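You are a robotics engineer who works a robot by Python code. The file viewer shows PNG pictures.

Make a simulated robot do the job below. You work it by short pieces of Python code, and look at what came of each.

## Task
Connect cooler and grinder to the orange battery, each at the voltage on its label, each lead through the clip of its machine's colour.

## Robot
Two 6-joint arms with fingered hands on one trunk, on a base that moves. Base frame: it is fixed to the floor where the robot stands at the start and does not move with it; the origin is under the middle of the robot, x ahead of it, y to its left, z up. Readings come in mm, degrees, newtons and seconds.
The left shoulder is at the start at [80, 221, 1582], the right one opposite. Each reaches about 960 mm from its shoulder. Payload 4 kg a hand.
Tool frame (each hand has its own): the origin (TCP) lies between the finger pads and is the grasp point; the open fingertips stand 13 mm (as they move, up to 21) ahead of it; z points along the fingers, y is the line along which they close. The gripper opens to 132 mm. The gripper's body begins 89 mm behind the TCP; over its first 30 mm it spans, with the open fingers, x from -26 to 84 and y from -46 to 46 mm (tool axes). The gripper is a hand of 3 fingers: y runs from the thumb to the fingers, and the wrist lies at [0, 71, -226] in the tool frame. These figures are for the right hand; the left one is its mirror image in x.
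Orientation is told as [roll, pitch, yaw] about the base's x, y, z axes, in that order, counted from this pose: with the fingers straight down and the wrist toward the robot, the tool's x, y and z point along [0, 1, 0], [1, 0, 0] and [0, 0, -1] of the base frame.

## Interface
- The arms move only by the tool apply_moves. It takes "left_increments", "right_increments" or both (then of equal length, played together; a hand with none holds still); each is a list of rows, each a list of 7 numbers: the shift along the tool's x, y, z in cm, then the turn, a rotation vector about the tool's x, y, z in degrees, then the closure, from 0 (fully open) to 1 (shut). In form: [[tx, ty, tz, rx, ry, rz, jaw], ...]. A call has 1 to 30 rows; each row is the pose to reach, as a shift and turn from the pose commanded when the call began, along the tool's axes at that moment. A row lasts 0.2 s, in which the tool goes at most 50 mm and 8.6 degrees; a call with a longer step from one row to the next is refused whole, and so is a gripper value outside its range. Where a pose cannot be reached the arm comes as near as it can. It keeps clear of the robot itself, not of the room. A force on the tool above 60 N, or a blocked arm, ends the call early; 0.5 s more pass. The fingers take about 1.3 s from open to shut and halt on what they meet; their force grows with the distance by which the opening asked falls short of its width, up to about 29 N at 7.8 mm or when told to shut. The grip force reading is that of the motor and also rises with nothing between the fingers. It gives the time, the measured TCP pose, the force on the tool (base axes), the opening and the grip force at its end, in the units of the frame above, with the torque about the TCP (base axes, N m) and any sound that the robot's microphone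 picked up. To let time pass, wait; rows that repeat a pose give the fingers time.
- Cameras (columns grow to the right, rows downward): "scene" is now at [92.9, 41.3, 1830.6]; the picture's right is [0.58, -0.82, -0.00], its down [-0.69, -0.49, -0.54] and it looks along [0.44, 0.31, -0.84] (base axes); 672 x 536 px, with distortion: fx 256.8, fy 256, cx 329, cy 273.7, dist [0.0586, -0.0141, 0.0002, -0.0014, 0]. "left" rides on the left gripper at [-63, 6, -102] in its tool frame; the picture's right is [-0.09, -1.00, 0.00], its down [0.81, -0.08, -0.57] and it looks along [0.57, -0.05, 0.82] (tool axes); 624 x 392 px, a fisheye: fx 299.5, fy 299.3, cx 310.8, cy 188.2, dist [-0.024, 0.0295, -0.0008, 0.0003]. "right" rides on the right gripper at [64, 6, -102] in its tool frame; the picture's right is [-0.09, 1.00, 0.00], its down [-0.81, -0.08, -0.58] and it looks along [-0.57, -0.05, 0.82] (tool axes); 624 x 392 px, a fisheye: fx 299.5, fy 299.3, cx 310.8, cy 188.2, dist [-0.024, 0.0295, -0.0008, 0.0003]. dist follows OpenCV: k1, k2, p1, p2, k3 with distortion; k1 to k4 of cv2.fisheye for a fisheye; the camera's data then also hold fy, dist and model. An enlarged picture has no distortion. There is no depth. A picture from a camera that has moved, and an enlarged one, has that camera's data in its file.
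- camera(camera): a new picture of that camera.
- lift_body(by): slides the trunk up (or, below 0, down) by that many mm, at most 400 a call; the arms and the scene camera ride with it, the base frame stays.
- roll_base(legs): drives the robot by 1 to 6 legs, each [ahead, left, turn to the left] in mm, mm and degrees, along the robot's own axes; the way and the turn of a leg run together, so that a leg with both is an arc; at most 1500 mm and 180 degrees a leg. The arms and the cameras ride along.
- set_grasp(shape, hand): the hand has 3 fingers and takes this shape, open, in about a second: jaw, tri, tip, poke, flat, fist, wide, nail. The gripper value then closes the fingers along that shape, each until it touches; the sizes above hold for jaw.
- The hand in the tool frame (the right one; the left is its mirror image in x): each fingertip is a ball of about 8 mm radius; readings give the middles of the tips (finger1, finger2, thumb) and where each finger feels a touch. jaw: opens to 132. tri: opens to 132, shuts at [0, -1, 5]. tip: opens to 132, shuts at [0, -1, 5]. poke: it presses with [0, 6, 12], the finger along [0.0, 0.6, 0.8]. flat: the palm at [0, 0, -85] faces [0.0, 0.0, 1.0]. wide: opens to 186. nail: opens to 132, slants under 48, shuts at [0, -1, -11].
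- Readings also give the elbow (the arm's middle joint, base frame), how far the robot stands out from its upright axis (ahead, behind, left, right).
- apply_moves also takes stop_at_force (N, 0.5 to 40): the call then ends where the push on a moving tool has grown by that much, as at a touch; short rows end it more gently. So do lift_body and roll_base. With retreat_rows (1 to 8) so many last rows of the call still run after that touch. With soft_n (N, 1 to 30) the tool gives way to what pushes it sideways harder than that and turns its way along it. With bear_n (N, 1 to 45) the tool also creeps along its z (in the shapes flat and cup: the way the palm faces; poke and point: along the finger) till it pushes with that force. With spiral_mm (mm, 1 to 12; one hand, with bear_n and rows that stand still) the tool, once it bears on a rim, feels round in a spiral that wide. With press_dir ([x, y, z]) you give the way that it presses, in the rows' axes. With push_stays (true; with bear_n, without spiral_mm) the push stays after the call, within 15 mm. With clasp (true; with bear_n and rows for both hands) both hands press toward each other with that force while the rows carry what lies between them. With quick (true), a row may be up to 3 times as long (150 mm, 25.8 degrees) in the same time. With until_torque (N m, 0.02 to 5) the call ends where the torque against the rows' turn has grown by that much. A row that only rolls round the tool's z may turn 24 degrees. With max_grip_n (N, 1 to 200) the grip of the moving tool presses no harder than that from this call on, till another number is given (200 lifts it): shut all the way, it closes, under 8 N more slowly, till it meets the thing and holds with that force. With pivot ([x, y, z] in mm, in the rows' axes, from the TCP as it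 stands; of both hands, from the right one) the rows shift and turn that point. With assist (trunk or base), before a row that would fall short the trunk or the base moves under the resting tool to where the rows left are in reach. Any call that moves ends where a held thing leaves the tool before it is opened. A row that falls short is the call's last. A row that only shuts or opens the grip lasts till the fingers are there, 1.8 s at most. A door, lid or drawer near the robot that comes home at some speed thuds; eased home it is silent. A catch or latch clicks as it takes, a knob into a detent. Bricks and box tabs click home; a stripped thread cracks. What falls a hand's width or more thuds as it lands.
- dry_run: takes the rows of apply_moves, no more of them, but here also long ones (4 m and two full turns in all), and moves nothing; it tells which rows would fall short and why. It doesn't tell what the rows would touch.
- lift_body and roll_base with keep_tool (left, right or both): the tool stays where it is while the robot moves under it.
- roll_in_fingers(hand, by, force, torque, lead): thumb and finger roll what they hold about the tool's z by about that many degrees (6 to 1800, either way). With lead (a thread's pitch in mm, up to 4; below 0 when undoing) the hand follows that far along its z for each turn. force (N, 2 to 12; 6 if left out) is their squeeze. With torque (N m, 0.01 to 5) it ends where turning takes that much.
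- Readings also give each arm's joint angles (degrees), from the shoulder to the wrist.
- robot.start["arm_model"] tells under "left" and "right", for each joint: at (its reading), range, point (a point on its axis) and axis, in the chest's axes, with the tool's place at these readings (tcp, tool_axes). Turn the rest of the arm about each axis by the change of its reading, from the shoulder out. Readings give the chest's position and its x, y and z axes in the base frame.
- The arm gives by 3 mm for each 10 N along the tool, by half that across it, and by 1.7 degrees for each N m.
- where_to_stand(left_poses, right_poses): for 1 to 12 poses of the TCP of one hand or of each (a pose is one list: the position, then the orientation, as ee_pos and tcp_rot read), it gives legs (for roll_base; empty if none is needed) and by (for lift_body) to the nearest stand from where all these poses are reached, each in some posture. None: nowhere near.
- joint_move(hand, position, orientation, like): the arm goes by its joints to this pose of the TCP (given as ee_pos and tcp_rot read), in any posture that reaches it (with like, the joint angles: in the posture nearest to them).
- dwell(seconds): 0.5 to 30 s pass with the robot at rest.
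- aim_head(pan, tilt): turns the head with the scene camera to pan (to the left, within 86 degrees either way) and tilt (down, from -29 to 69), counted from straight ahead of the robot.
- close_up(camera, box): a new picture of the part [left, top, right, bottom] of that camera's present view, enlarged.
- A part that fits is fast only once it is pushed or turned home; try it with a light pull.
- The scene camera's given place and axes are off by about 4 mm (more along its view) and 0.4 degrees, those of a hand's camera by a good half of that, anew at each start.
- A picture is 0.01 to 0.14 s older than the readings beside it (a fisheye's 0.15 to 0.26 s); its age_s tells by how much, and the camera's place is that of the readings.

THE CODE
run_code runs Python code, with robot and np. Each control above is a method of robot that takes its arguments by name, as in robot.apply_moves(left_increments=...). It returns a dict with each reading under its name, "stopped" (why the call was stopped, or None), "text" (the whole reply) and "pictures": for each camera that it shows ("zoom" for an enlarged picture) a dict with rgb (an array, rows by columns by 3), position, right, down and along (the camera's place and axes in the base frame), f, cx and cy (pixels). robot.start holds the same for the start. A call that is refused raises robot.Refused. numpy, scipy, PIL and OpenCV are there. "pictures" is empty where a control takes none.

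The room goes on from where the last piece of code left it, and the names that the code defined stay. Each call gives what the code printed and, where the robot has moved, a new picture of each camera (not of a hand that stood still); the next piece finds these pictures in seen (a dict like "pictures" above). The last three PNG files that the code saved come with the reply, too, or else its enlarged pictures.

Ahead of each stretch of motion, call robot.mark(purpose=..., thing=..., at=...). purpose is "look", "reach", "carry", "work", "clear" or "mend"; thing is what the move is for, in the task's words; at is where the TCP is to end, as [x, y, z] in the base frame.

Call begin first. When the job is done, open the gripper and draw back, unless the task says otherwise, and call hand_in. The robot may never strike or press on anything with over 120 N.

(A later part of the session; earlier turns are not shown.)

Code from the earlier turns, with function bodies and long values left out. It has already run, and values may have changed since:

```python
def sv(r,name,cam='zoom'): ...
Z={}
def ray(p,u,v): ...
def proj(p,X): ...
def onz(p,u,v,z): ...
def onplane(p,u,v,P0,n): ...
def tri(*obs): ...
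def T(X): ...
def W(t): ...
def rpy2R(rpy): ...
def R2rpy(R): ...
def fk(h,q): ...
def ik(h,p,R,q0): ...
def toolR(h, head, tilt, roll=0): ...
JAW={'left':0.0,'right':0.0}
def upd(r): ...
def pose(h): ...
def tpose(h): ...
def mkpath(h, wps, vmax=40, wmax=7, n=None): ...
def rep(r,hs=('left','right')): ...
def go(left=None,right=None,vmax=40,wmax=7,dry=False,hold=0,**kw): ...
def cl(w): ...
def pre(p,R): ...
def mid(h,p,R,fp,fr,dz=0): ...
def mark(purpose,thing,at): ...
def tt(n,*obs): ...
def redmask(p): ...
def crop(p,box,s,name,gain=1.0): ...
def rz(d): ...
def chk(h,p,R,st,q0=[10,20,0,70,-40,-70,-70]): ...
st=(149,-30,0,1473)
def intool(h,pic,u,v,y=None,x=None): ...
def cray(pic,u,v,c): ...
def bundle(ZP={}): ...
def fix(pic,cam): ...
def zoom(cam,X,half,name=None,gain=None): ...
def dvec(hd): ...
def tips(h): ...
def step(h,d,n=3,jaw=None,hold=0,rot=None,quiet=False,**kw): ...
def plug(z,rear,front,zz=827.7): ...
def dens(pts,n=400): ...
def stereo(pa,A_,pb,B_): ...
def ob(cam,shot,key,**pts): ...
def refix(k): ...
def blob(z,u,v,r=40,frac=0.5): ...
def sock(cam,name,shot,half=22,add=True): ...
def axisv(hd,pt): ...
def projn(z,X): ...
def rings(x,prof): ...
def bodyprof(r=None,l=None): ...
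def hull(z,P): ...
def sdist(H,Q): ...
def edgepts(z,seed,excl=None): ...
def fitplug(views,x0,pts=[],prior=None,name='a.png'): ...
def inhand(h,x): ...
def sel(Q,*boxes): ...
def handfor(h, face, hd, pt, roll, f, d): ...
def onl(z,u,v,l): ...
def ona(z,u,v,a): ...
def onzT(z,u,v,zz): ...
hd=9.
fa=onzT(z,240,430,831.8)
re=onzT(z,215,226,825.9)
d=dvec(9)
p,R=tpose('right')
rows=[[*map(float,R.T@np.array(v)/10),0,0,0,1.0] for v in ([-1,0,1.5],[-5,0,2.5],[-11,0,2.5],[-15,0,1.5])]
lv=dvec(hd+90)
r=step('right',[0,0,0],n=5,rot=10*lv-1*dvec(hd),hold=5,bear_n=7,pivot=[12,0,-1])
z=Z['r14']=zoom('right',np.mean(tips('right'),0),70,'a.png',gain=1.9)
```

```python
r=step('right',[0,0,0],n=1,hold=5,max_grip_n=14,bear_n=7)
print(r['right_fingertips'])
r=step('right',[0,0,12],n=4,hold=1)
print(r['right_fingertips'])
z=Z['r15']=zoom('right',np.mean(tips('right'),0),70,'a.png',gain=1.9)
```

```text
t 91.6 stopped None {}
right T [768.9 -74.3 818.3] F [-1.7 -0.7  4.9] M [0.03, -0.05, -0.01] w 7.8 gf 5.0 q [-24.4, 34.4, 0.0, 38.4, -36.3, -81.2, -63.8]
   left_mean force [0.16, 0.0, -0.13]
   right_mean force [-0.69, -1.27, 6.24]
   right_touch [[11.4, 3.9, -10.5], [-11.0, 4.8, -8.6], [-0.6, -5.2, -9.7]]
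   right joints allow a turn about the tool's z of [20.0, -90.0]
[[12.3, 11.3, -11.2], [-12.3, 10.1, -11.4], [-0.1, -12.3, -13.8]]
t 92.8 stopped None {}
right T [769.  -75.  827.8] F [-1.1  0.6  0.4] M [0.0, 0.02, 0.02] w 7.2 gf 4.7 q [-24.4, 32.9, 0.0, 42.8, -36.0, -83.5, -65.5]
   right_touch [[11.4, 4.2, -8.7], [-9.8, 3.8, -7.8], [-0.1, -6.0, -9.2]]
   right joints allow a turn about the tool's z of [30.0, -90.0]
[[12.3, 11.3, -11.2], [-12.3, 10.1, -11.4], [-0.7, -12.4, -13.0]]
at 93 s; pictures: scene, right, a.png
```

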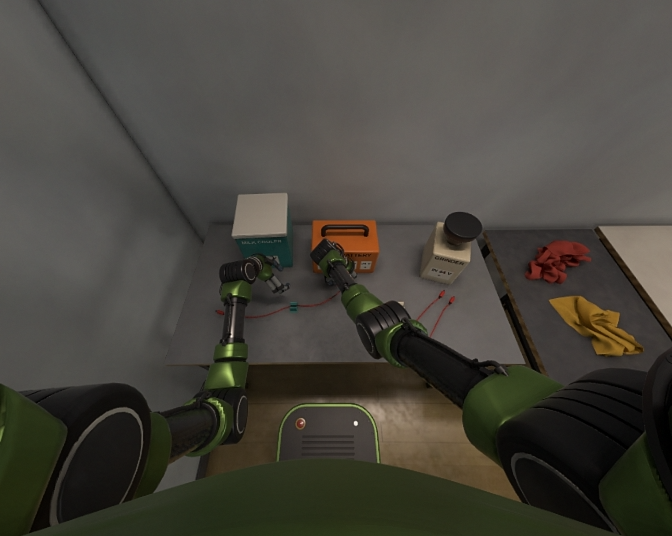

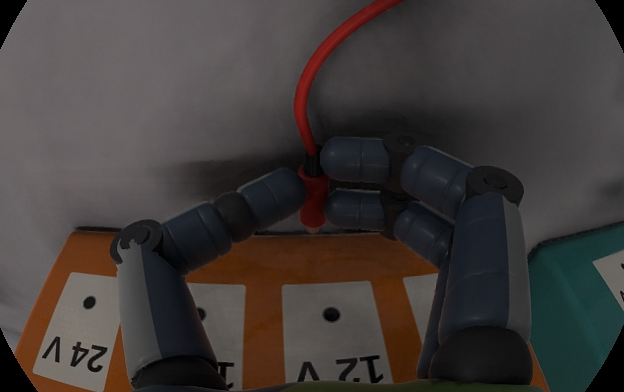

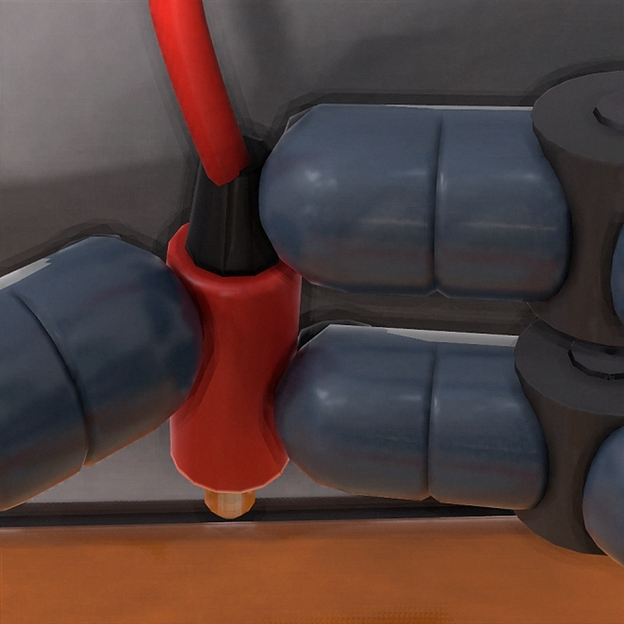

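```python
z=Z['r15'];p,R=tpose('right')
def toolpt(h,z,u,v,zt_):
    p,R=tpose(h);X=T(onplane(z,u,v,W(p+R[:,2]*zt_),W(R[:,2])));return R.T@(X-p)
fa=toolpt('right',z,229,452,-5.5);rl=toolpt('right',z,234,160,-10);print(fa,rl)
GF=fa;GD=(fa-rl)/np.linalg.norm(fa-rl);print(GD,np.degrees(np.arcsin(GD[2])))
S12=np.array([809.3,-72.6,871.2]);PIN=8.8
pp,Rp=handfor('right',S12-(PIN+6)*axisv(-0.3,0),-0.3,0,4,GF,GD)
print(pp,*chk('right',pp,Rp,st));print(*chk('right',pp+[15,0,0],Rp,st))
mark('carry',"cooler's lead, plug to the battery's 12 V socket",pp)
r=go(right=[(pp,Rp,None)],vmax=8,wmax=3)
z=Z['r16']=zoom('right',S12-[18,0,0],60,'a.png',gain=2)
zl=Z['l29']=zoom('left',S12-[18,0,0],20,'b.png',gain=2.5)
```

```text
[-21.6  -5.7  -5.5] [ 14.6  -2.1 -10. ]
[-1.  -0.1  0.1] 7.060229966734625
[773.3 -68.3 863.3] [-24.9  31.5   0.   50.8 -36.3 -89.9 -64.9] 0.0 25 [ 432.  -155.3 1173.9] [ 735.   -14.8 1091.1]
[-24.3  34.9   0.   44.9 -36.4 -87.6 -64. ] 0.0 27 [ 449.  -150.4 1188.2] [ 750.   -14.8 1091.1]
t 94.7 stopped None {}
right T [773.4 -68.3 863.9] F [ 0.8 -0.3  0.7] M [-0.02, 0.01, 0.03] w 7.2 gf 4.9 q [-25.2, 31.2, 0.0, 51.7, -36.1, -90.7, -65.2]
   right_touch [[11.4, 4.0, -9.6], [-10.2, 4.1, -7.9], [0.8, -5.9, -8.6]]
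   right joints allow a turn about the tool's z of [250.0, -90.0]
at 95 s; pictures: scene, right, a.png, b.png
```

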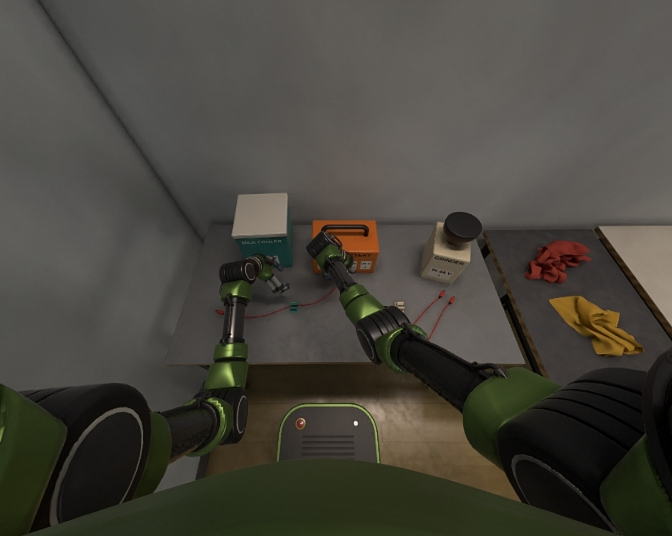

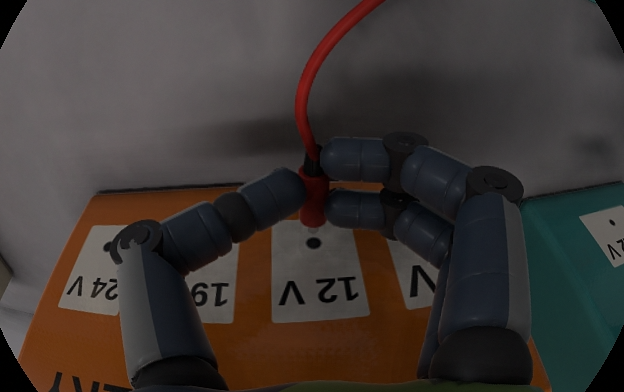

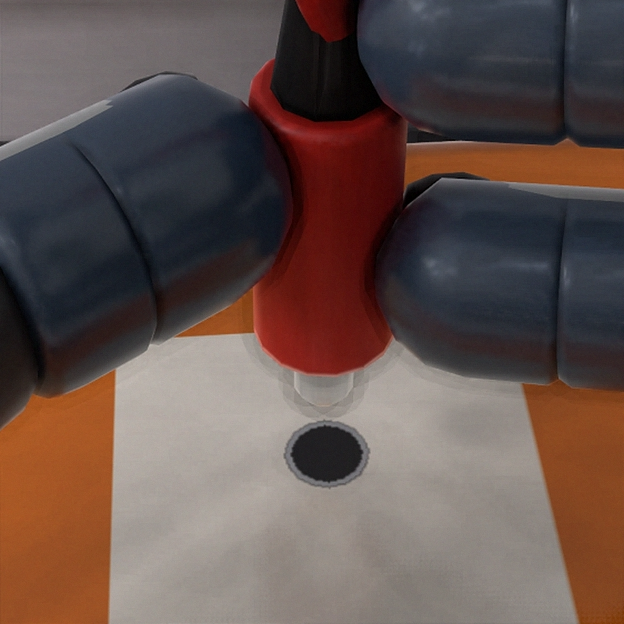

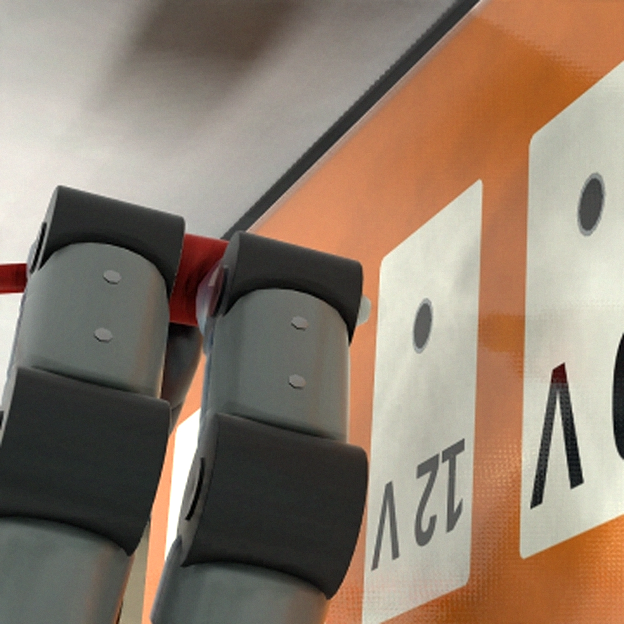

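```python
crop({'rgb':zl['show']},(160,220,450,370),4,'a.png',1.1)
crop({'rgb':z['show']},(240,330,410,500),4,'b.png',1.3)
cs,_=blob(zl,423,325,45,0.4);cr,_=blob(z,327,454,60,0.3)
sl=onl(zl,*cs,-72.6);print(cs,sl)
for n,uv in dict(bot1=(186,234),bot2=(226,240.5),top1=(172,322),top2=(198,326),tip=(371,311)).items(): print(n,onl(zl,*uv,-72.6)-sl)
sr=onzT(z,*cr,871.5);print(cr,sr)
for n,uv in dict(tip=(324,384),face=(325,335),rear=(329,97)).items(): print(n,onzT(z,*uv,871.5)-sr)
```

```text
[422.2 325.5] [808.1 -72.6 870.7]
bot1 [-36.1   0.   -7.8]
bot2 [-30.2  -0.   -7.9]
top1 [-36.9  -0.    5.2]
top2 [-33.2   0.    5.2]
tip [-7.9  0.  -0.9]
[326.4 453.4] [812.1 -71.4 871.5]
tip [-10.2  -0.2   0. ]
face [-16.8  -0.2   0. ]
rear [-43.7   0.1   0. ]
at 95 s; pictures: a.png, b.png
```

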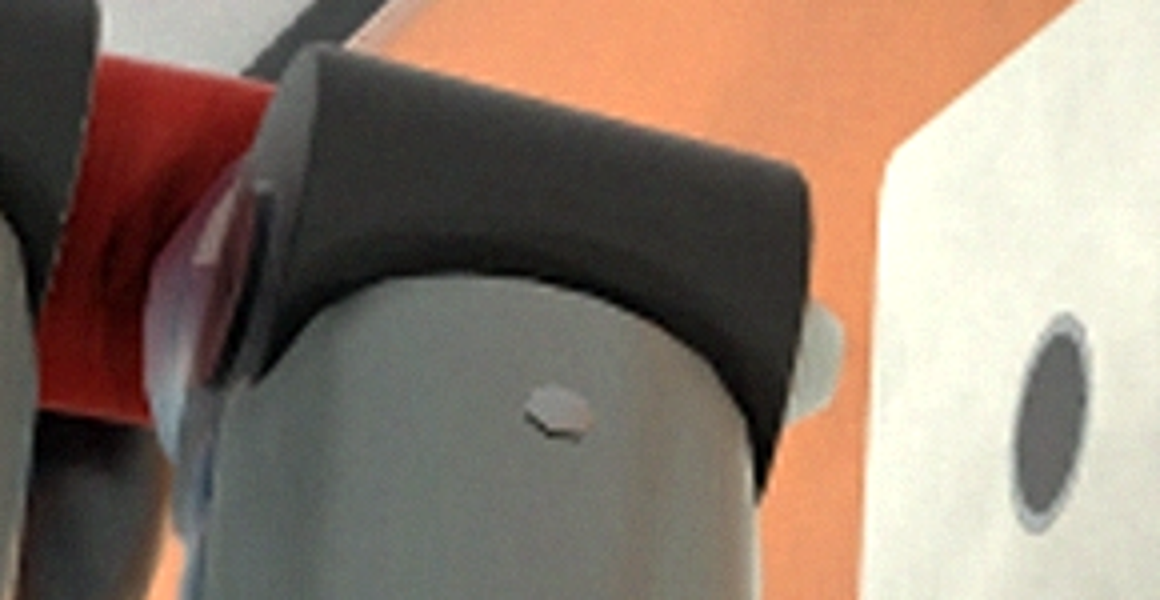

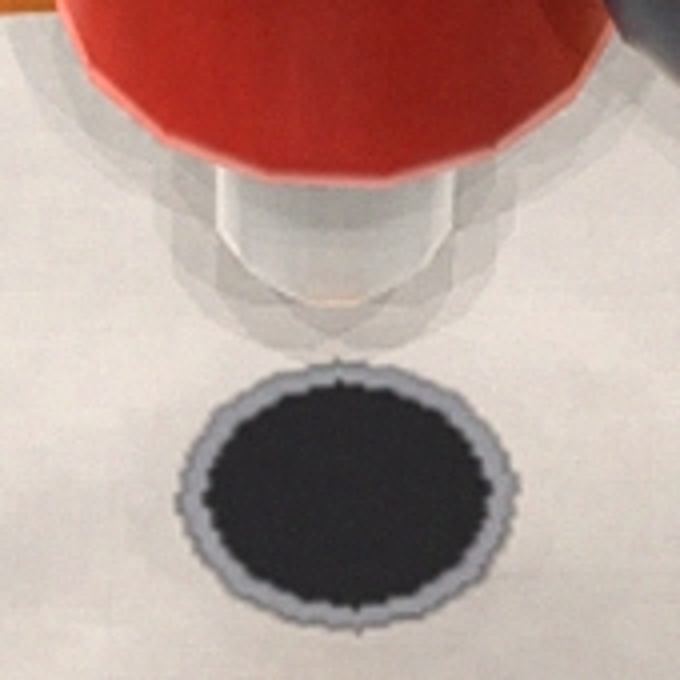

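```python
mark('work',"cooler's lead, plug into the battery's 12 V socket",[790,-68,865])
r=step('right',[6,0.2,1.0],n=4,hold=1)
z=Z['r17']=zoom('right',S12-[8,0,0],30,'a.png',gain=2)
zl=Z['l30']=zoom('left',S12-[14,0,0],16,'b.png',gain=2.5)
```

```text
t 95.8 stopped None {}
right T [778.5 -69.7 865.1] F [-0.8 -0.1  0.7] M [0.0, -0.01, -0.02] w 7.2 gf 4.6 q [-25.0, 32.4, 0.0, 49.9, -36.1, -89.9, -64.9]
   right_touch [[10.4, 4.7, -8.3], [-10.4, 4.4, -8.6], [-0.6, -5.8, -9.7]]
   right joints allow a turn about the tool's z of [60.0, -90.0]
at 96 s; pictures: scene, right, a.png, b.png
```

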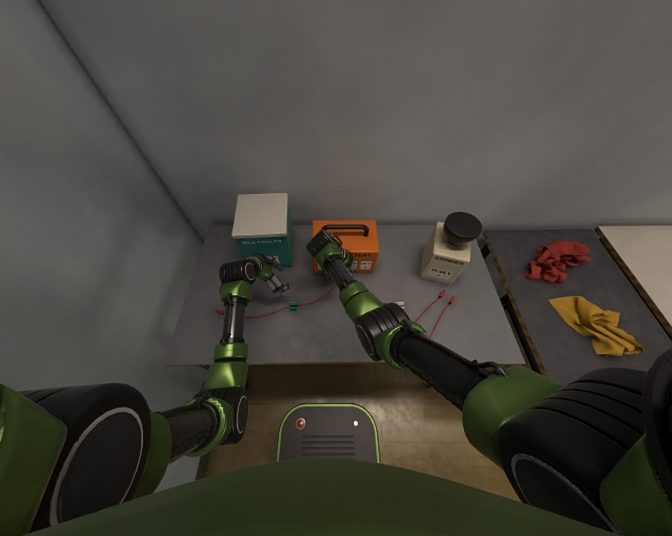

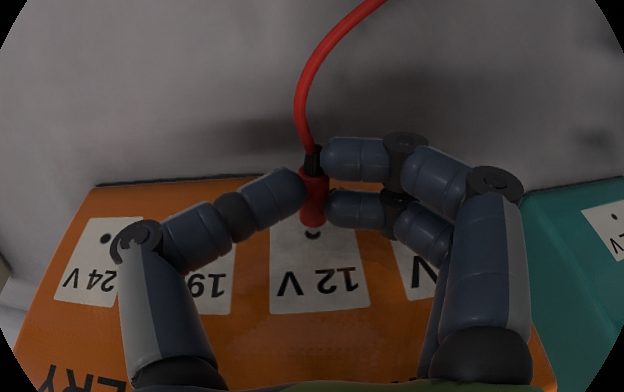

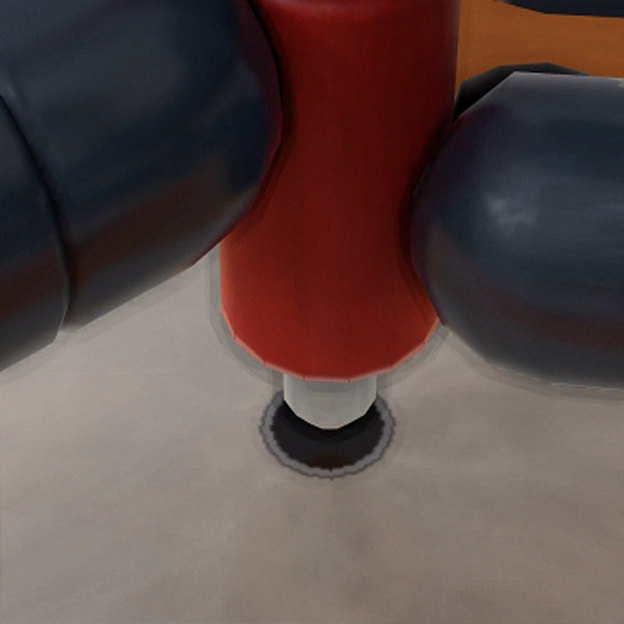

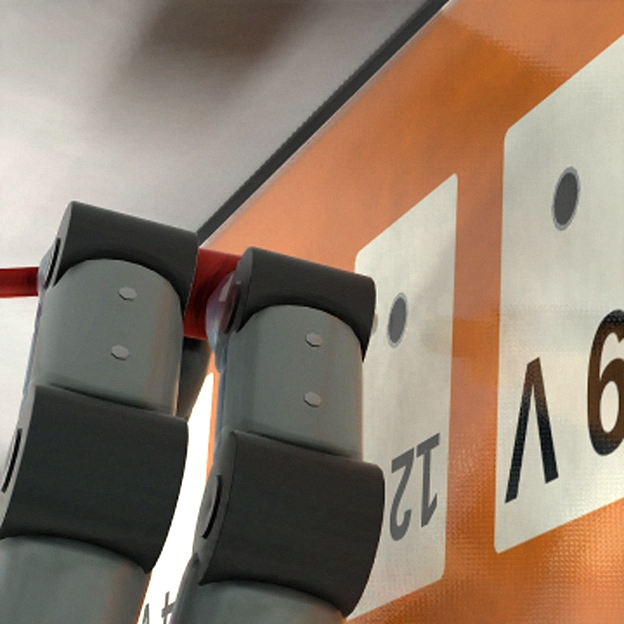

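```python
cs,_=blob(zl,398,320,40,0.4);sl=onl(zl,*cs,-72.6)
for n,uv in dict(bot1=(198,247),bot2=(238,253),top1=(184,334),tip=(378,324)).items(): print(n,onl(zl,*uv,-72.6)-sl)
```

```text
bot1 [-30.4  -0.   -6. ]
bot2 [-24.5  -0.   -6.1]
top1 [-31.4   0.    6.9]
tip [-2.9 -0.   1.1]
at 96 s; pictures: none, as the robot has not moved
```

```python
def creep(h,wps,**kw):
    p,R=tpose(h)
    rows=[[*map(float,R.T@np.array(v,float)/10),0,0,0,JAW[h]] for v in wps]
    r=upd(robot.apply_moves(**{h+'_increments':rows},**kw));rep(r,[h]);return r
r=creep('right',[[0.7,0,-0.35],[1.4,0,-0.7],[2,0,-0.7]]+[[2+0.35*i,0,-0.7] for i in range(1,12)],stop_at_force=1.2)
z=Z['r18']=zoom('right',S12-[14,0,0],45,'a.png',gain=2)
zl=Z['l31']=zoom('left',S12-[14,0,0],16,'b.png',gain=2.5)
```

```text
t 97.3 stopped stopped in row 6 (right hand): the held thing left the tool; the commanded pose is now the measured one {}
right T [781.  -68.7 864.6] F [-0.2  0.  -0.7] M [0.02, 0.03, 0.03] w 0.0 gf 7.5 q [-24.9, 33.0, 0.0, 48.8, -36.1, -89.5, -64.7]
   right joints allow a turn about the tool's z of [50.0, -90.0]
   stopped in row 6 (right hand) the held thing left the tool; the commanded pose is now the measured one
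at 97 s; pictures: scene, right, a.png, b.png
```

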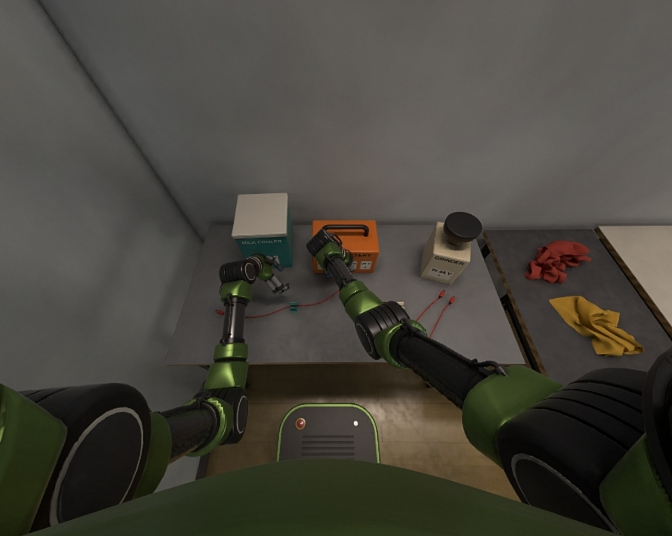

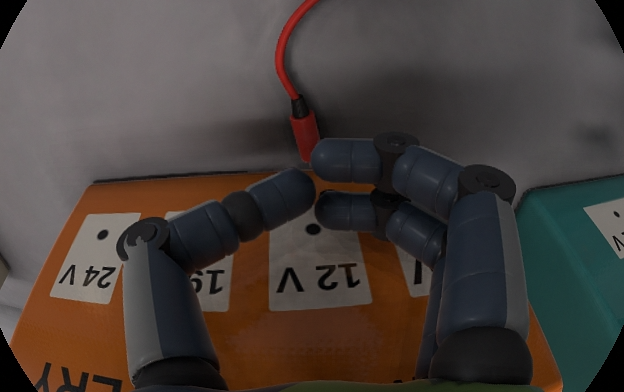

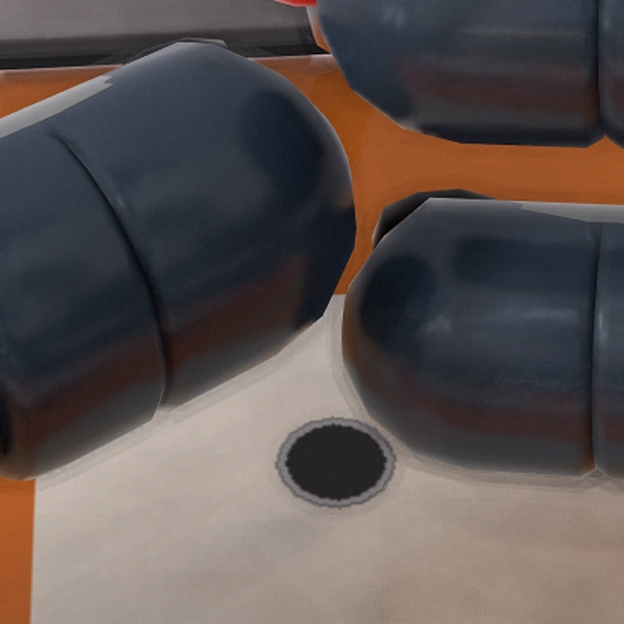

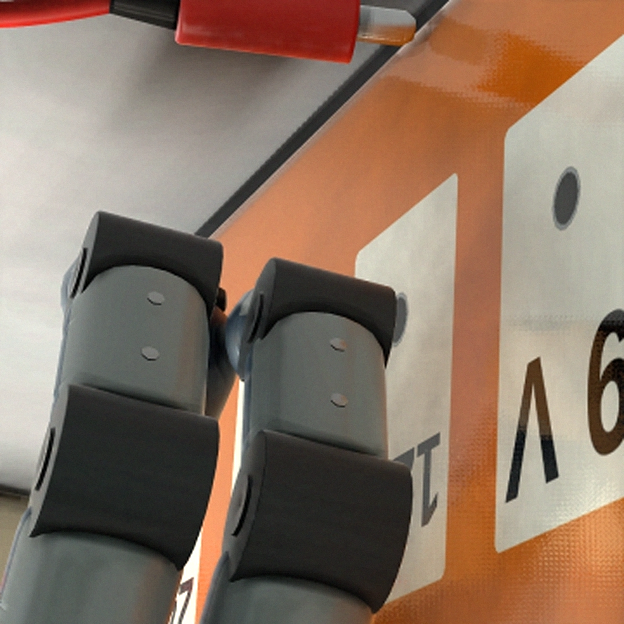

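```python
z=Z['r19']=zoom('right',[778,-75,828],55,'a.png',gain=2)
zl=Z['l32']=zoom('left',[778,-75,832],26,'b.png',gain=2.5)
for h,p_,hd_,tl,ro in [('right',[647,92,842],90,8,-4),('right',[669,92,842],90,8,10),('right',[700,10,840],50,6,0),('left',[715,240,912],-66,30,0),('left',[715,240,912],-73,30,0),('left',[647,98,842],-90,14,4)]:
    print(h,p_,hd_,*chk(h,p_,toolR(h,hd_,tl,ro),st,q0=[0,10,0,80,-20,-60,-140]))
```

```text
right [647, 92, 842] 90 [ -43.3   12.1    0.    74.9  -30.1  -52.2 -122.8] 0.0 49 [ 309.4 -172.2 1114.8] [ 556.8   60.6 1060. ]
right [669, 92, 842] 90 [ -37.3   22.2    0.    62.9  -14.9  -57.7 -134.2] 0.0 38 [ 365.6 -144.2 1140.8] [ 634.1   60.6 1074.3]
right [700, 10, 840] 50 [-35.7  18.8   0.   66.2 -39.1 -72.6 -94.2] 0.0 42 [ 352.5 -159.7 1131. ] [ 626.6   37.4 1064.4]
left [715, 240, 912] -66 [  18.3    2.     0.    95.3   23.   -54.2 -169.3] 0.0 3 [ 273.9  206.5 1100.2] [ 600.6  314.3 1107.3]
left [715, 240, 912] -73 [  17.7    3.8    0.    94.3   23.8  -57.5 -172. ] 13.9 0 [ 284.9  209.5 1102. ] [ 612.5  314.3 1113.8]
left [647, 98, 842] -90 [  -6.7   -6.9    0.    96.2    8.3  -44.2 -172. ] 0.8 0 [ 217.8  191.3 1096.6] [ 557.1  151.6 1055.5]
at 97 s; pictures: a.png, b.png
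```

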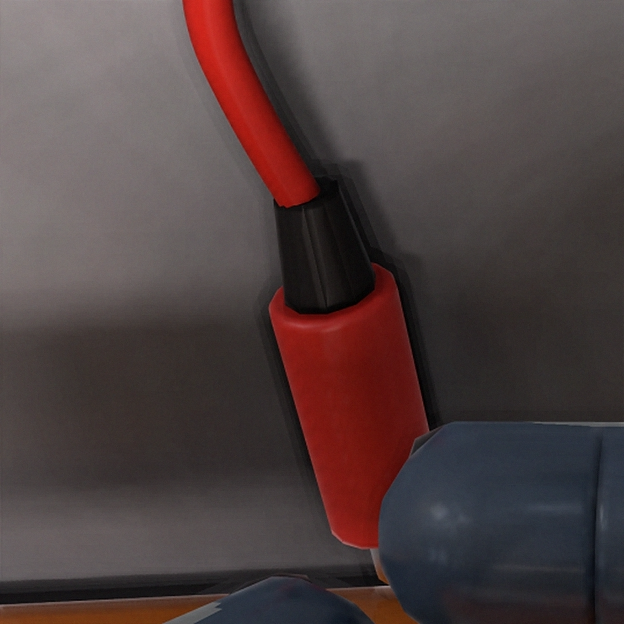

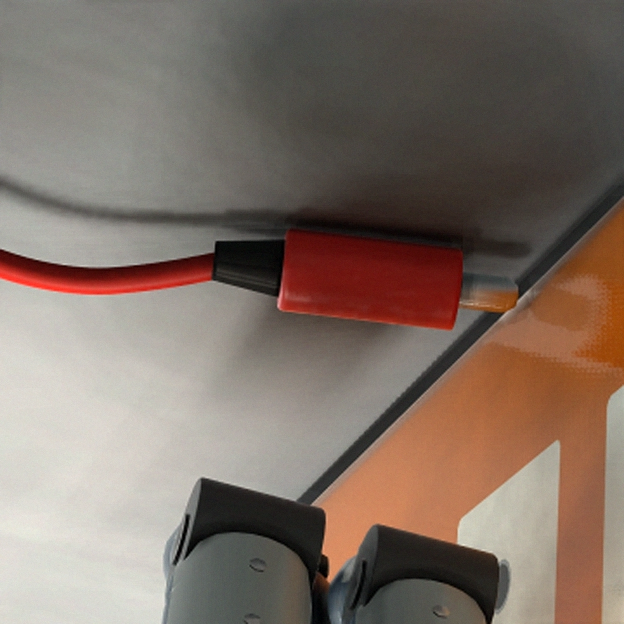

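```python
b=tt('rear',(z,332,297),(zl,283,270));c=tt('face',(z,382,518),(zl,458,290))
re=onzT(z,332,297,826.3);fa=onzT(z,382,518,826.3);d=fa-re;hd=np.degrees(np.arctan2(d[1],d[0]));print(re,fa,hd,np.linalg.norm(d))
rear=(re+np.r_[b[:2],826.3])/2
Rg=toolR('right',hd,12,4)
midp=np.r_[(rear+4.2*dvec(hd))[:2],832.5]
pg=midp+11.5*Rg[:,2];print(pg,*chk('right',pg,Rg,st))
mark('mend',"cooler's lead, battery plug",pg)
JAW['right']=cl(24)
r=go(right=[(pg+[-3,1,24],Rg,cl(24)),(pg+[-1,0,4],Rg,cl(24))],left=[([712,235,912],toolR('left',-65,30),cl(110))],vmax=12,wmax=3,hold=1)
print(r['right_fingertips'],tips('right'))
z=Z['r20']=zoom('right',np.mean(tips('right'),0),70,'a.png',gain=1.9)
```

```text
rear [773.1 -73.4 828. ] [1.1, 1.1]
face [798.8 -68.9 827.8] [1.0, 1.0]
[775.3 -73.4 826.3] [801.1 -68.7 826.3] 10.172513376220131 26.288187064351444
[780.5 -71.5 821.3] [-24.5  30.6   0.   44.4 -38.6 -77.8 -61.6] 0.0 37 [ 428.5 -158.6 1170.5] [ 720.6  -25.4 1046.4]
t 100.6 stopped None {}
left T [712.5 233.2 911.6] F [ 0.1 -0.6 -0.5] M [-0.0, 0.01, -0.01] w 110.0 gf 0.0 q [18.0, 0.6, 0.0, 97.2, 21.7, -53.8, -167.3]
right T [778.6 -70.5 826. ] F [ 0.  -0.1 -0.2] M [-0.02, 0.01, 0.0] w 24.1 gf 0.0 q [-25.1, 29.6, 0.0, 47.2, -38.5, -79.3, -62.3]
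   left joints allow a turn about the tool's z of [0.0, -110.0]
   right joints allow a turn about the tool's z of [50.0, -90.0]
[[12.6, 20.0, -11.3], [-11.8, 20.6, -10.9], [-0.2, -21.7, -12.1]] [array([760.7, -54. , 835.8]), array([784.2, -49.5, 840.4]), array([780.3, -93. , 836.4])]
at 101 s; pictures: scene, right, left, a.png
```

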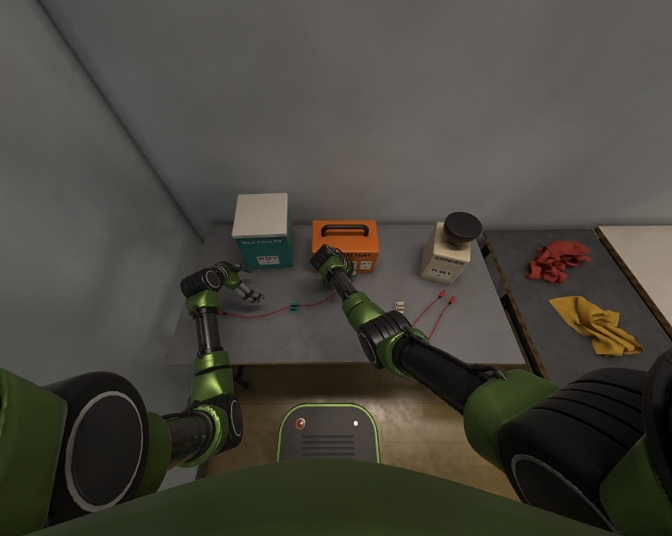

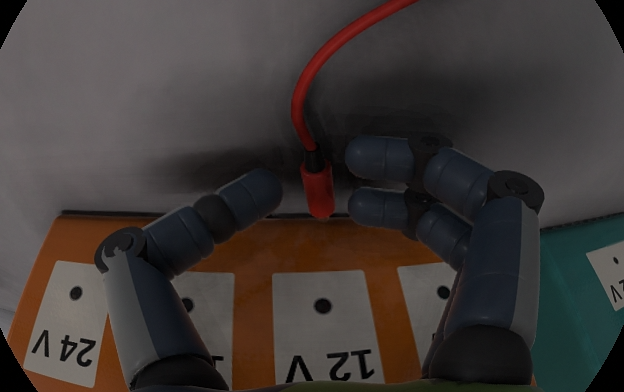

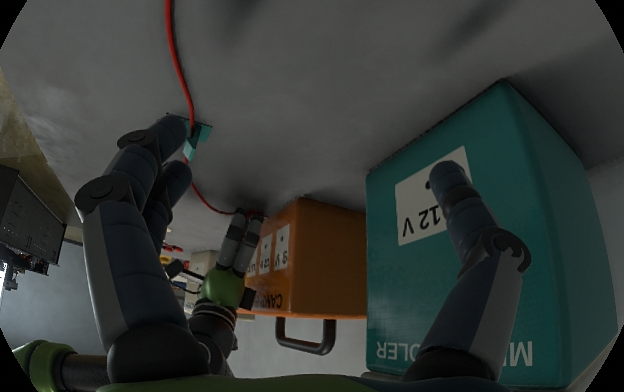

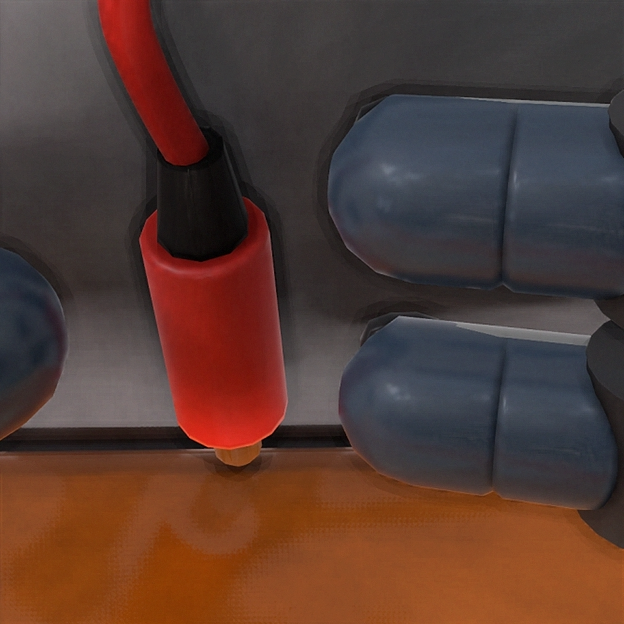

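```python
zl=Z['l33']=zoom('left',[770,-60,930],62,'b.png',gain=2.5)
fa=onzT(z,231,405,826.3);re=onzT(z,202,232,826.3);print(fa,re,np.linalg.norm(fa-re))
d=dvec(hd);al=[]
for t in tips('right'): print('along from rear %.1f lateral %.1f'%((t-re)@d,(t-re)@dvec(hd+90)));al.append((t-re)@d)
sh=4.4-al[2]-1.0;print(sh)
r=step('right',sh*d+[0,0,-1.5],n=2,hold=4,bear_n=3)
print(tips('right'))
r=step('right',[0,0,0],n=1,jaw=1.0,hold=6,max_grip_n=2,bear_n=3)
print(r['right_fingertips'],tips('right'))
z=Z['r21']=zoom('right',np.mean(tips('right'),0),70,'a.png',gain=1.9)
```

```text
[801.4 -67.9 826.3] [775.7 -73.6 826.3] 26.325503022497134
along from rear -11.3 lateral 21.9
along from rear 12.7 lateral 22.2
along from rear 1.1 lateral -19.9
2.3013859903755964
t 102.1 stopped None {}
right T [781.7 -70.9 821.4] F [-0.7 -0.1  3. ] M [-0.06, 0.02, -0.03] w 24.1 gf 0.0 q [-25.1, 30.9, 0.0, 44.1, -38.9, -78.0, -61.2]
   left_mean force [0.24, 0.2, -0.02]
   right_mean force [0.04, -0.21, 1.88]
   right_touch [None, None, [5.2, -19.1, -2.1]]
   right joints allow a turn about the tool's z of [40.0, -90.0]
[array([763.8, -54.4, 831.1]), array([787.3, -49.9, 835.8]), array([783.4, -93.4, 831.9])]
t 104.5 stopped None {}
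right T [781.1 -69.6 820. ] F [-0.4  0.4  3. ] M [-0.0, 0.01, 0.0] w 7.8 gf 2.3 q [-25.0, 31.0, 0.0, 43.9, -38.8, -77.8, -61.2]
   left_mean force [-0.06, -0.03, 0.06]
   right_mean force [-0.11, 0.18, 2.25]
   right_touch [[11.4, 3.5, -10.0], [-10.7, 6.0, -7.2], [1.5, -7.0, -7.6]]
   right joints allow a turn about the tool's z of [30.0, -90.0]
[[11.6, 11.6, -11.7], [-11.4, 11.5, -10.3], [0.8, -11.9, -12.9]] [array([765.6, -61.2, 829.8]), array([788.1, -57.5, 833.2]), array([780. , -82.7, 831.6])]
at 105 s; pictures: scene, right, b.png, a.png
```

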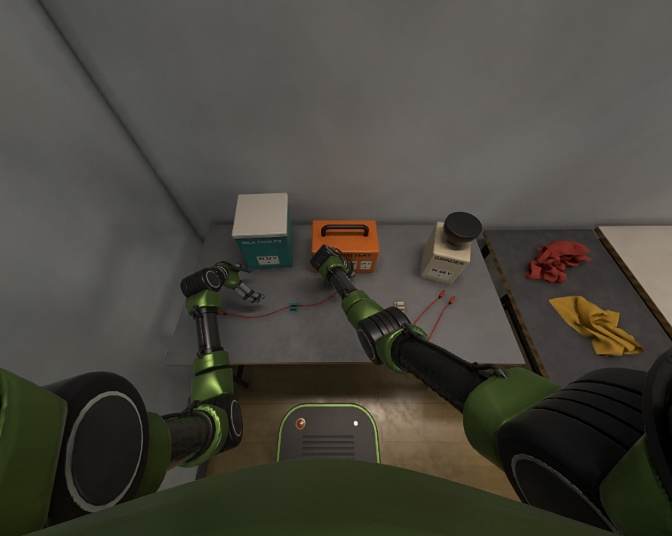

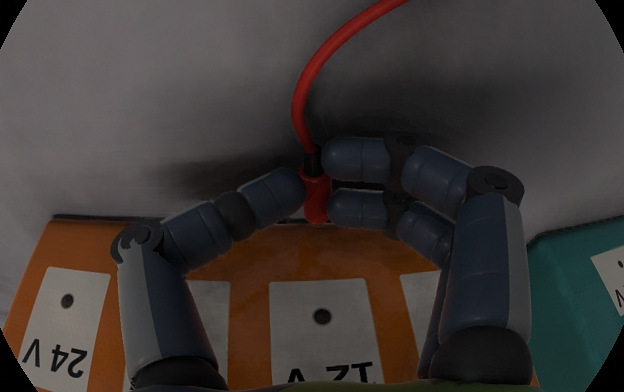

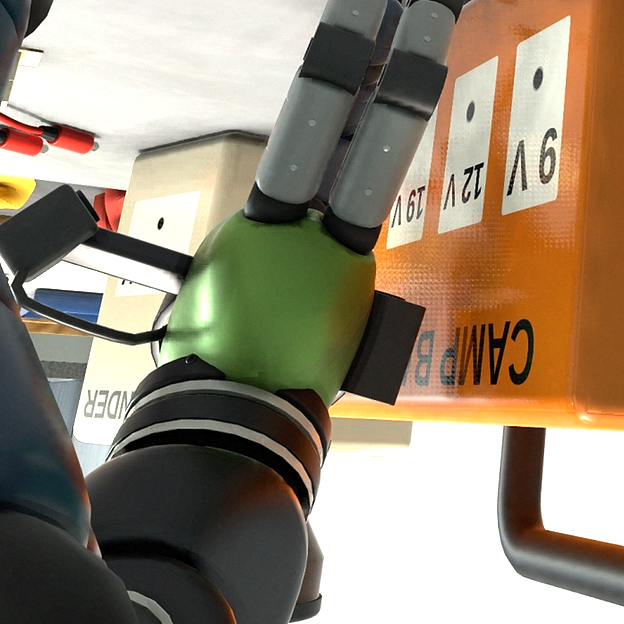

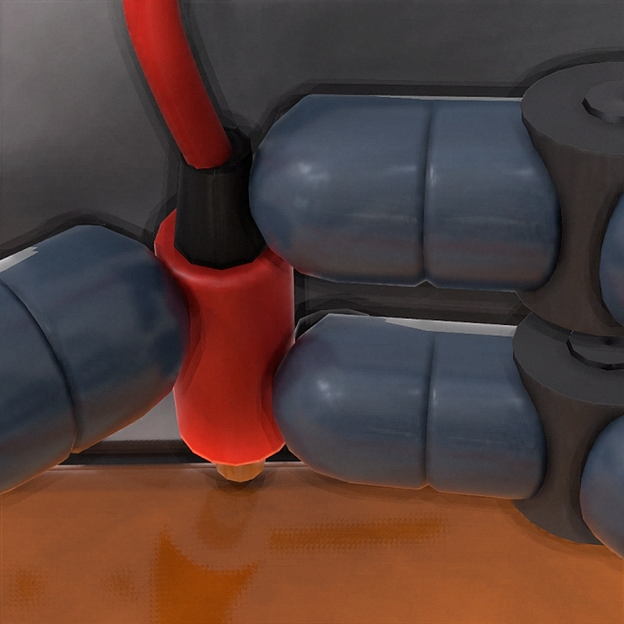

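```python
p,R=tpose('right');pold=np.array([778.6,-70.5,826.])
for n,uv in dict(box1=(425,307),box2=(396,405),palm=(376,265),knuck=(447,65),ring=(332,425)).items():
    print(n,[R.T@(T(onplane(zl,*uv,W(pold+R[:,1]*y),W(R[:,1])))-pold) for y in (-10,10,40)])
r=creep('right',[[-1,0,1.5],[-6,0,2.5],[-13,0,2.5],[-20,1,2.0],[-24,2,1.0]])
lv=dvec(hd+90)
r=step('right',[0,0,0],n=5,rot=10*lv-1*dvec(hd),hold=4,bear_n=7,pivot=[12,0,-1])
print(r['right_fingertips'],tips('right'))
r=step('right',[0,0,0],n=1,hold=1,max_grip_n=3.5,bear_n=7)
r=step('right',[-3,2,8],n=3)
print(r['right_fingertips'],tips('right'))
z=Z['r22']=zoom('right',np.mean(tips('right'),0),70,'a.png',gain=1.9)
```

```text
box1 [array([ -45.9,  -10. , -104.4]), array([ -42.8,   10. , -105.3]), array([ -38. ,   40. , -106.6])]
box2 [array([ -47.1,  -10. , -135.5]), array([ -43.8,   10. , -135. ]), array([ -39. ,   40. , -134.2])]
palm [array([-25.6, -10. , -96.4]), array([-23.3,  10. , -97.6]), array([-20. ,  40. , -99.5])]
knuck [array([-25.7, -10. , -24.4]), array([-23.4,  10. , -29. ]), array([-20.1,  40. , -35.9])]
ring [array([ -29.4,  -10. , -146.2]), array([ -27. ,   10. , -145.2]), array([ -23.4,   40. , -143.6])]
t 105.9 stopped None {}
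right T [759.5 -68.  819.1] F [1.2 0.3 0.3] M [0.03, 0.01, -0.02] w 7.7 gf 1.5 q [-26.3, 26.0, 0.0, 52.2, -38.3, -81.1, -62.3]
   right_touch [[10.8, 3.4, -9.5], [-10.7, 5.1, -6.9], [-0.7, -5.8, -9.1]]
   right joints allow a turn about the tool's z of [250.0, -90.0]
t 107.8 stopped None {}
right T [759.  -68.9 817.7] F [-1.2 -0.8  6.9] M [0.02, -0.05, 0.01] w 8.3 gf 2.4 q [-25.5, 36.6, 0.0, 34.2, -36.2, -82.1, -64.8]
   left_mean force [0.0, 0.22, -0.1]
   right_mean force [-1.07, -1.64, 7.43]
   right_touch [[10.8, 4.7, -10.3], [-11.7, 5.1, -10.2], [-0.2, -5.9, -9.6]]
   right joints allow a turn about the tool's z of [10.0, -90.0]
[[11.6, 11.6, -11.7], [-11.6, 10.1, -12.2], [0.8, -11.9, -12.9]] [array([745.3, -60.1, 829.6]), array([768.4, -57.8, 830.8]), array([759.9, -81.5, 829.9])]
t 108.6 stopped None {}
right T [759.1 -69.  818.1] F [-0.7 -0.5  8.2] M [0.01, -0.04, 0.02] w 7.4 gf 3.1 q [-25.5, 36.7, 0.0, 34.2, -36.3, -82.2, -64.9]
   left_mean force [-0.41, 0.36, 0.26]
   right_mean force [-0.8, -0.96, 7.37]
   right_touch [[10.9, 3.8, -9.8], [-11.3, 5.8, -9.3], [2.2, -7.0, -4.9]]
   right joints allow a turn about the tool's z of [10.0, -90.0]
t 109.6 stopped None {}
right T [755.5 -66.3 824.4] F [0.1 0.7 0.3] M [0.02, 0.03, 0.02] w 5.7 gf 2.8 q [-25.9, 34.8, 0.0, 38.7, -35.9, -84.6, -66.2]
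   right_touch [[9.0, 3.6, -6.3], [-10.3, 4.6, -7.1], [-0.6, -5.8, -8.4]]
   right joints allow a turn about the tool's z of [20.0, -90.0]
[[12.3, 10.5, -11.5], [-12.0, 11.2, -11.0], [-0.3, -12.6, -12.0]] [array([741.3, -58.7, 836. ]), array([765.1, -53.9, 836.4]), array([757.6, -79.4, 835.7])]
at 110 s; pictures: scene, right, a.png
```

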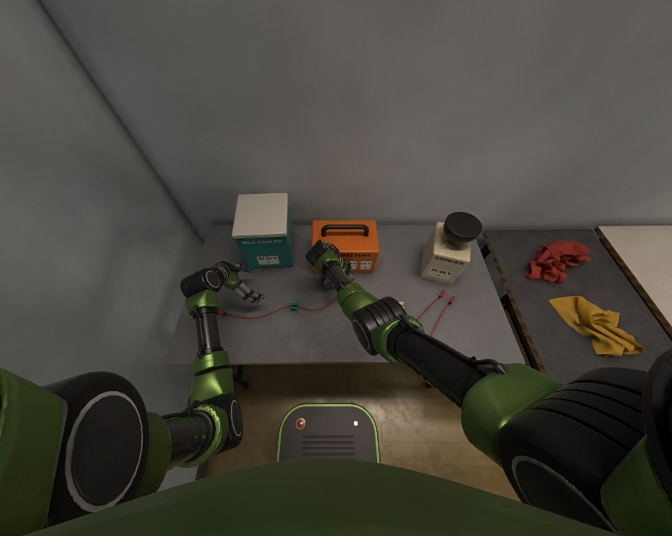

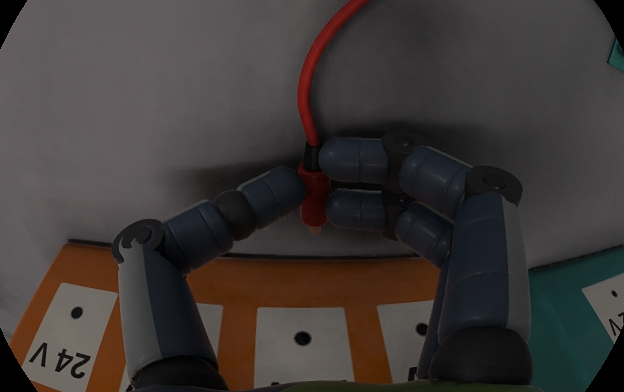

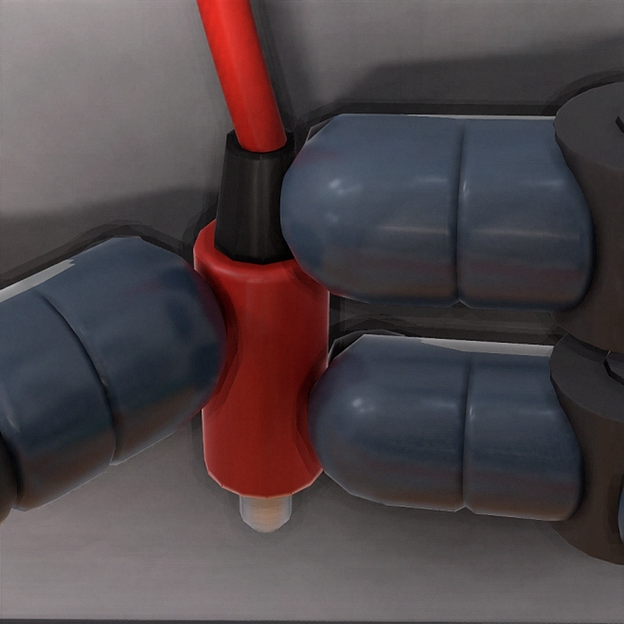

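```python
r=step('right',[0,0,-4],n=2,hold=7,bear_n=8,max_grip_n=2)
print(r['right_fingertips'],tips('right'))
r=step('right',[0,0,0],n=1,hold=2,max_grip_n=5,bear_n=8)
print(r['right_fingertips'],tips('right'))
z=Z['r23']=zoom('right',np.mean(tips('right'),0),70,'a.png',gain=1.9)
s=fix(Z['s11']['raw'],'scene')
print('ridge', [T(onz(s,*q,845.5)) for q in [(281,310),(383,310),(282,300),(383,300),(287,214),(383,214),(287,223),(383,223)]])
for k,pts in (('l17',[(271,91),(254,232),(286,93),(268,232),(408,121),(388,259)]),('l18',[(256,79),(237,228),(272,82),(251,229),(403,113),(382,252)])):
    zz=fix(Z[k]['raw'],'left');print(k,[T(onz(zz,*q,845.5)) for q in pts])
```

```text
t 111.6 stopped None {}
right T [758.  -66.2 818.3] F [-1.8 -1.3  7.8] M [-0.02, -0.01, -0.02] w 6.7 gf 2.0 q [-25.9, 36.3, 0.0, 35.1, -36.1, -82.8, -64.9]
   left_mean force [0.22, 0.08, -0.1]
   right_mean force [-1.06, -2.08, 8.51]
   right_touch [[10.1, 4.1, -8.9], [-11.5, 4.5, -8.4], [-0.3, -6.2, -10.0]]
   right joints allow a turn about the tool's z of [10.0, -90.0]
[[11.5, 9.8, -12.3], [-12.0, 11.2, -11.0], [-0.2, -12.1, -13.3]] [array([744.7, -59.2, 830.7]), array([767.6, -53.8, 830.3]), array([759.9, -78.8, 830.9])]
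t 112.6 stopped None {}
right T [758.  -66.2 818.1] F [-0.5 -0.3  8. ] M [0.0, -0.04, 0.02] w 6.6 gf 5.1 q [-25.8, 36.3, 0.0, 34.9, -36.1, -82.7, -64.8]
   left_mean force [0.06, -0.11, -0.04]
   right_mean force [-1.6, -1.04, 8.13]
   right_touch [[11.0, 3.4, -8.9], [-11.2, 6.2, -9.7], [-0.5, -4.9, -10.0]]
   right joints allow a turn about the tool's z of [10.0, -90.0]
[[11.5, 9.8, -12.3], [-12.0, 11.2, -11.0], [-0.2, -12.1, -13.3]] [array([744.7, -59.2, 830.5]), array([767.7, -53.9, 830.1]), array([759.9, -78.9, 830.7])]
ridge [array([645. , 106.8, 845.5]), array([644.9,  82.2, 845.5]), array([647.6, 106.8, 845.5]), array([647.5,  82.4, 845.5]), array([670.5, 107.3, 845.5]), array([670.4,  83.8, 845.5]), array([668.1, 107.1, 845.5]), array([667.9,  83.6, 845.5])]
l17 [array([647.4, 106.7, 845.5]), array([647.7,  82.8, 845.5]), array([650.2, 107. , 845.5]), array([650.3,  83.4, 845.5]), array([673.4, 107.1, 845.5]), array([673.6,  83.4, 845.5])]
l18 [array([645.2, 108.4, 845.5]), array([645.4,  84.7, 845.5]), array([647.9, 108.5, 845.5]), array([647.8,  85. , 845.5]), array([670.9, 108.5, 845.5]), array([671. ,  86.1, 845.5])]
at 113 s; pictures: scene, right, a.png
```

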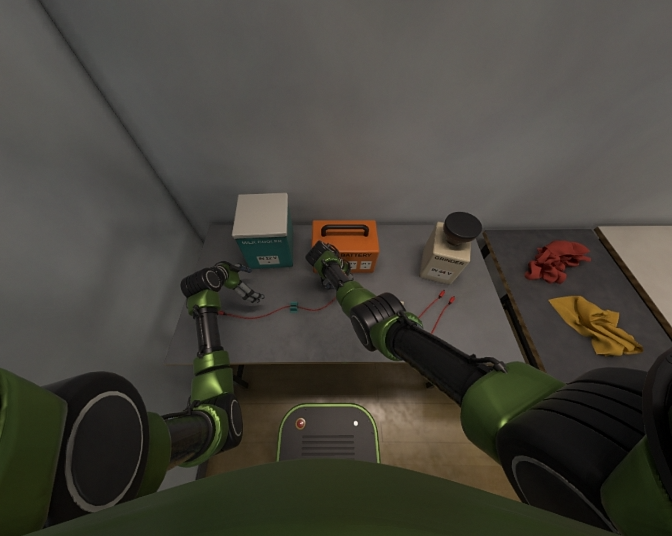

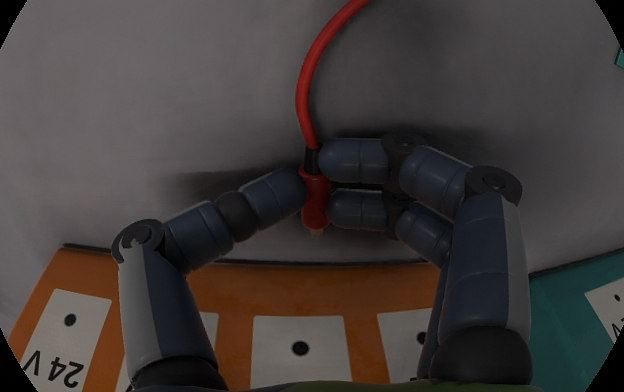

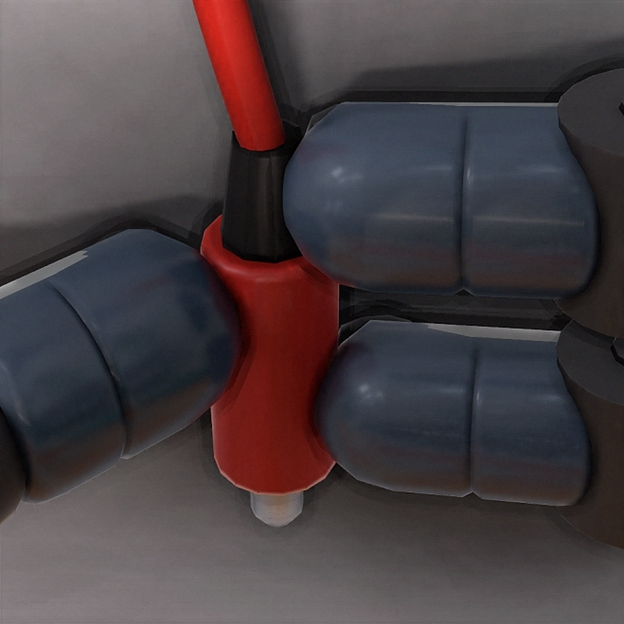

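```python
mark('mend',"cooler's lead, seat the battery plug in the fingers",[647,90,842])
wr=[([755,-62,830],toolR('right',12,2,2),None),([738,-38,845],toolR('right',25,3,1),None),([695,25,852],toolR('right',58,5,-1),None),([647,89,853],toolR('right',92,8,-4),None)]
go(right=wr,vmax=16,wmax=5.5,dry=True)
r=go(right=wr,vmax=16,wmax=5.5)
print(r['right_fingertips'])
z=Z['r24']=zoom('right',[647,92,848],70,'a.png',gain=1.9)
zl=Z['l34']=zoom('left',[655,100,850],35,'b.png',gain=2.5)
```

```text
20 every row is in reach
right fingertips at the last pose, as now bent (base frame): [[488.0, 413.0, 860.0], [473.0, 431.0, 862.0], [499.0, 435.0, 864.0]]
t 117.0 stopped None {}
right T [644.3  88.9 849.8] F [-0.4 -0.4 -0.2] M [0.02, 0.03, -0.01] w 6.1 gf 3.6 q [-43.4, 11.2, 0.0, 77.8, -28.4, -52.8, -126.2]
   right_touch [[10.6, 3.7, -7.0], [-11.0, 5.1, -7.7], [0.8, -4.7, -7.6]]
   right joints allow a turn about the tool's z of [320.0, -30.0]
[[11.3, 9.6, -11.5], [-12.0, 11.2, -11.0], [-0.2, -11.4, -11.8]]
at 117 s; pictures: scene, right, a.png, b.png
```

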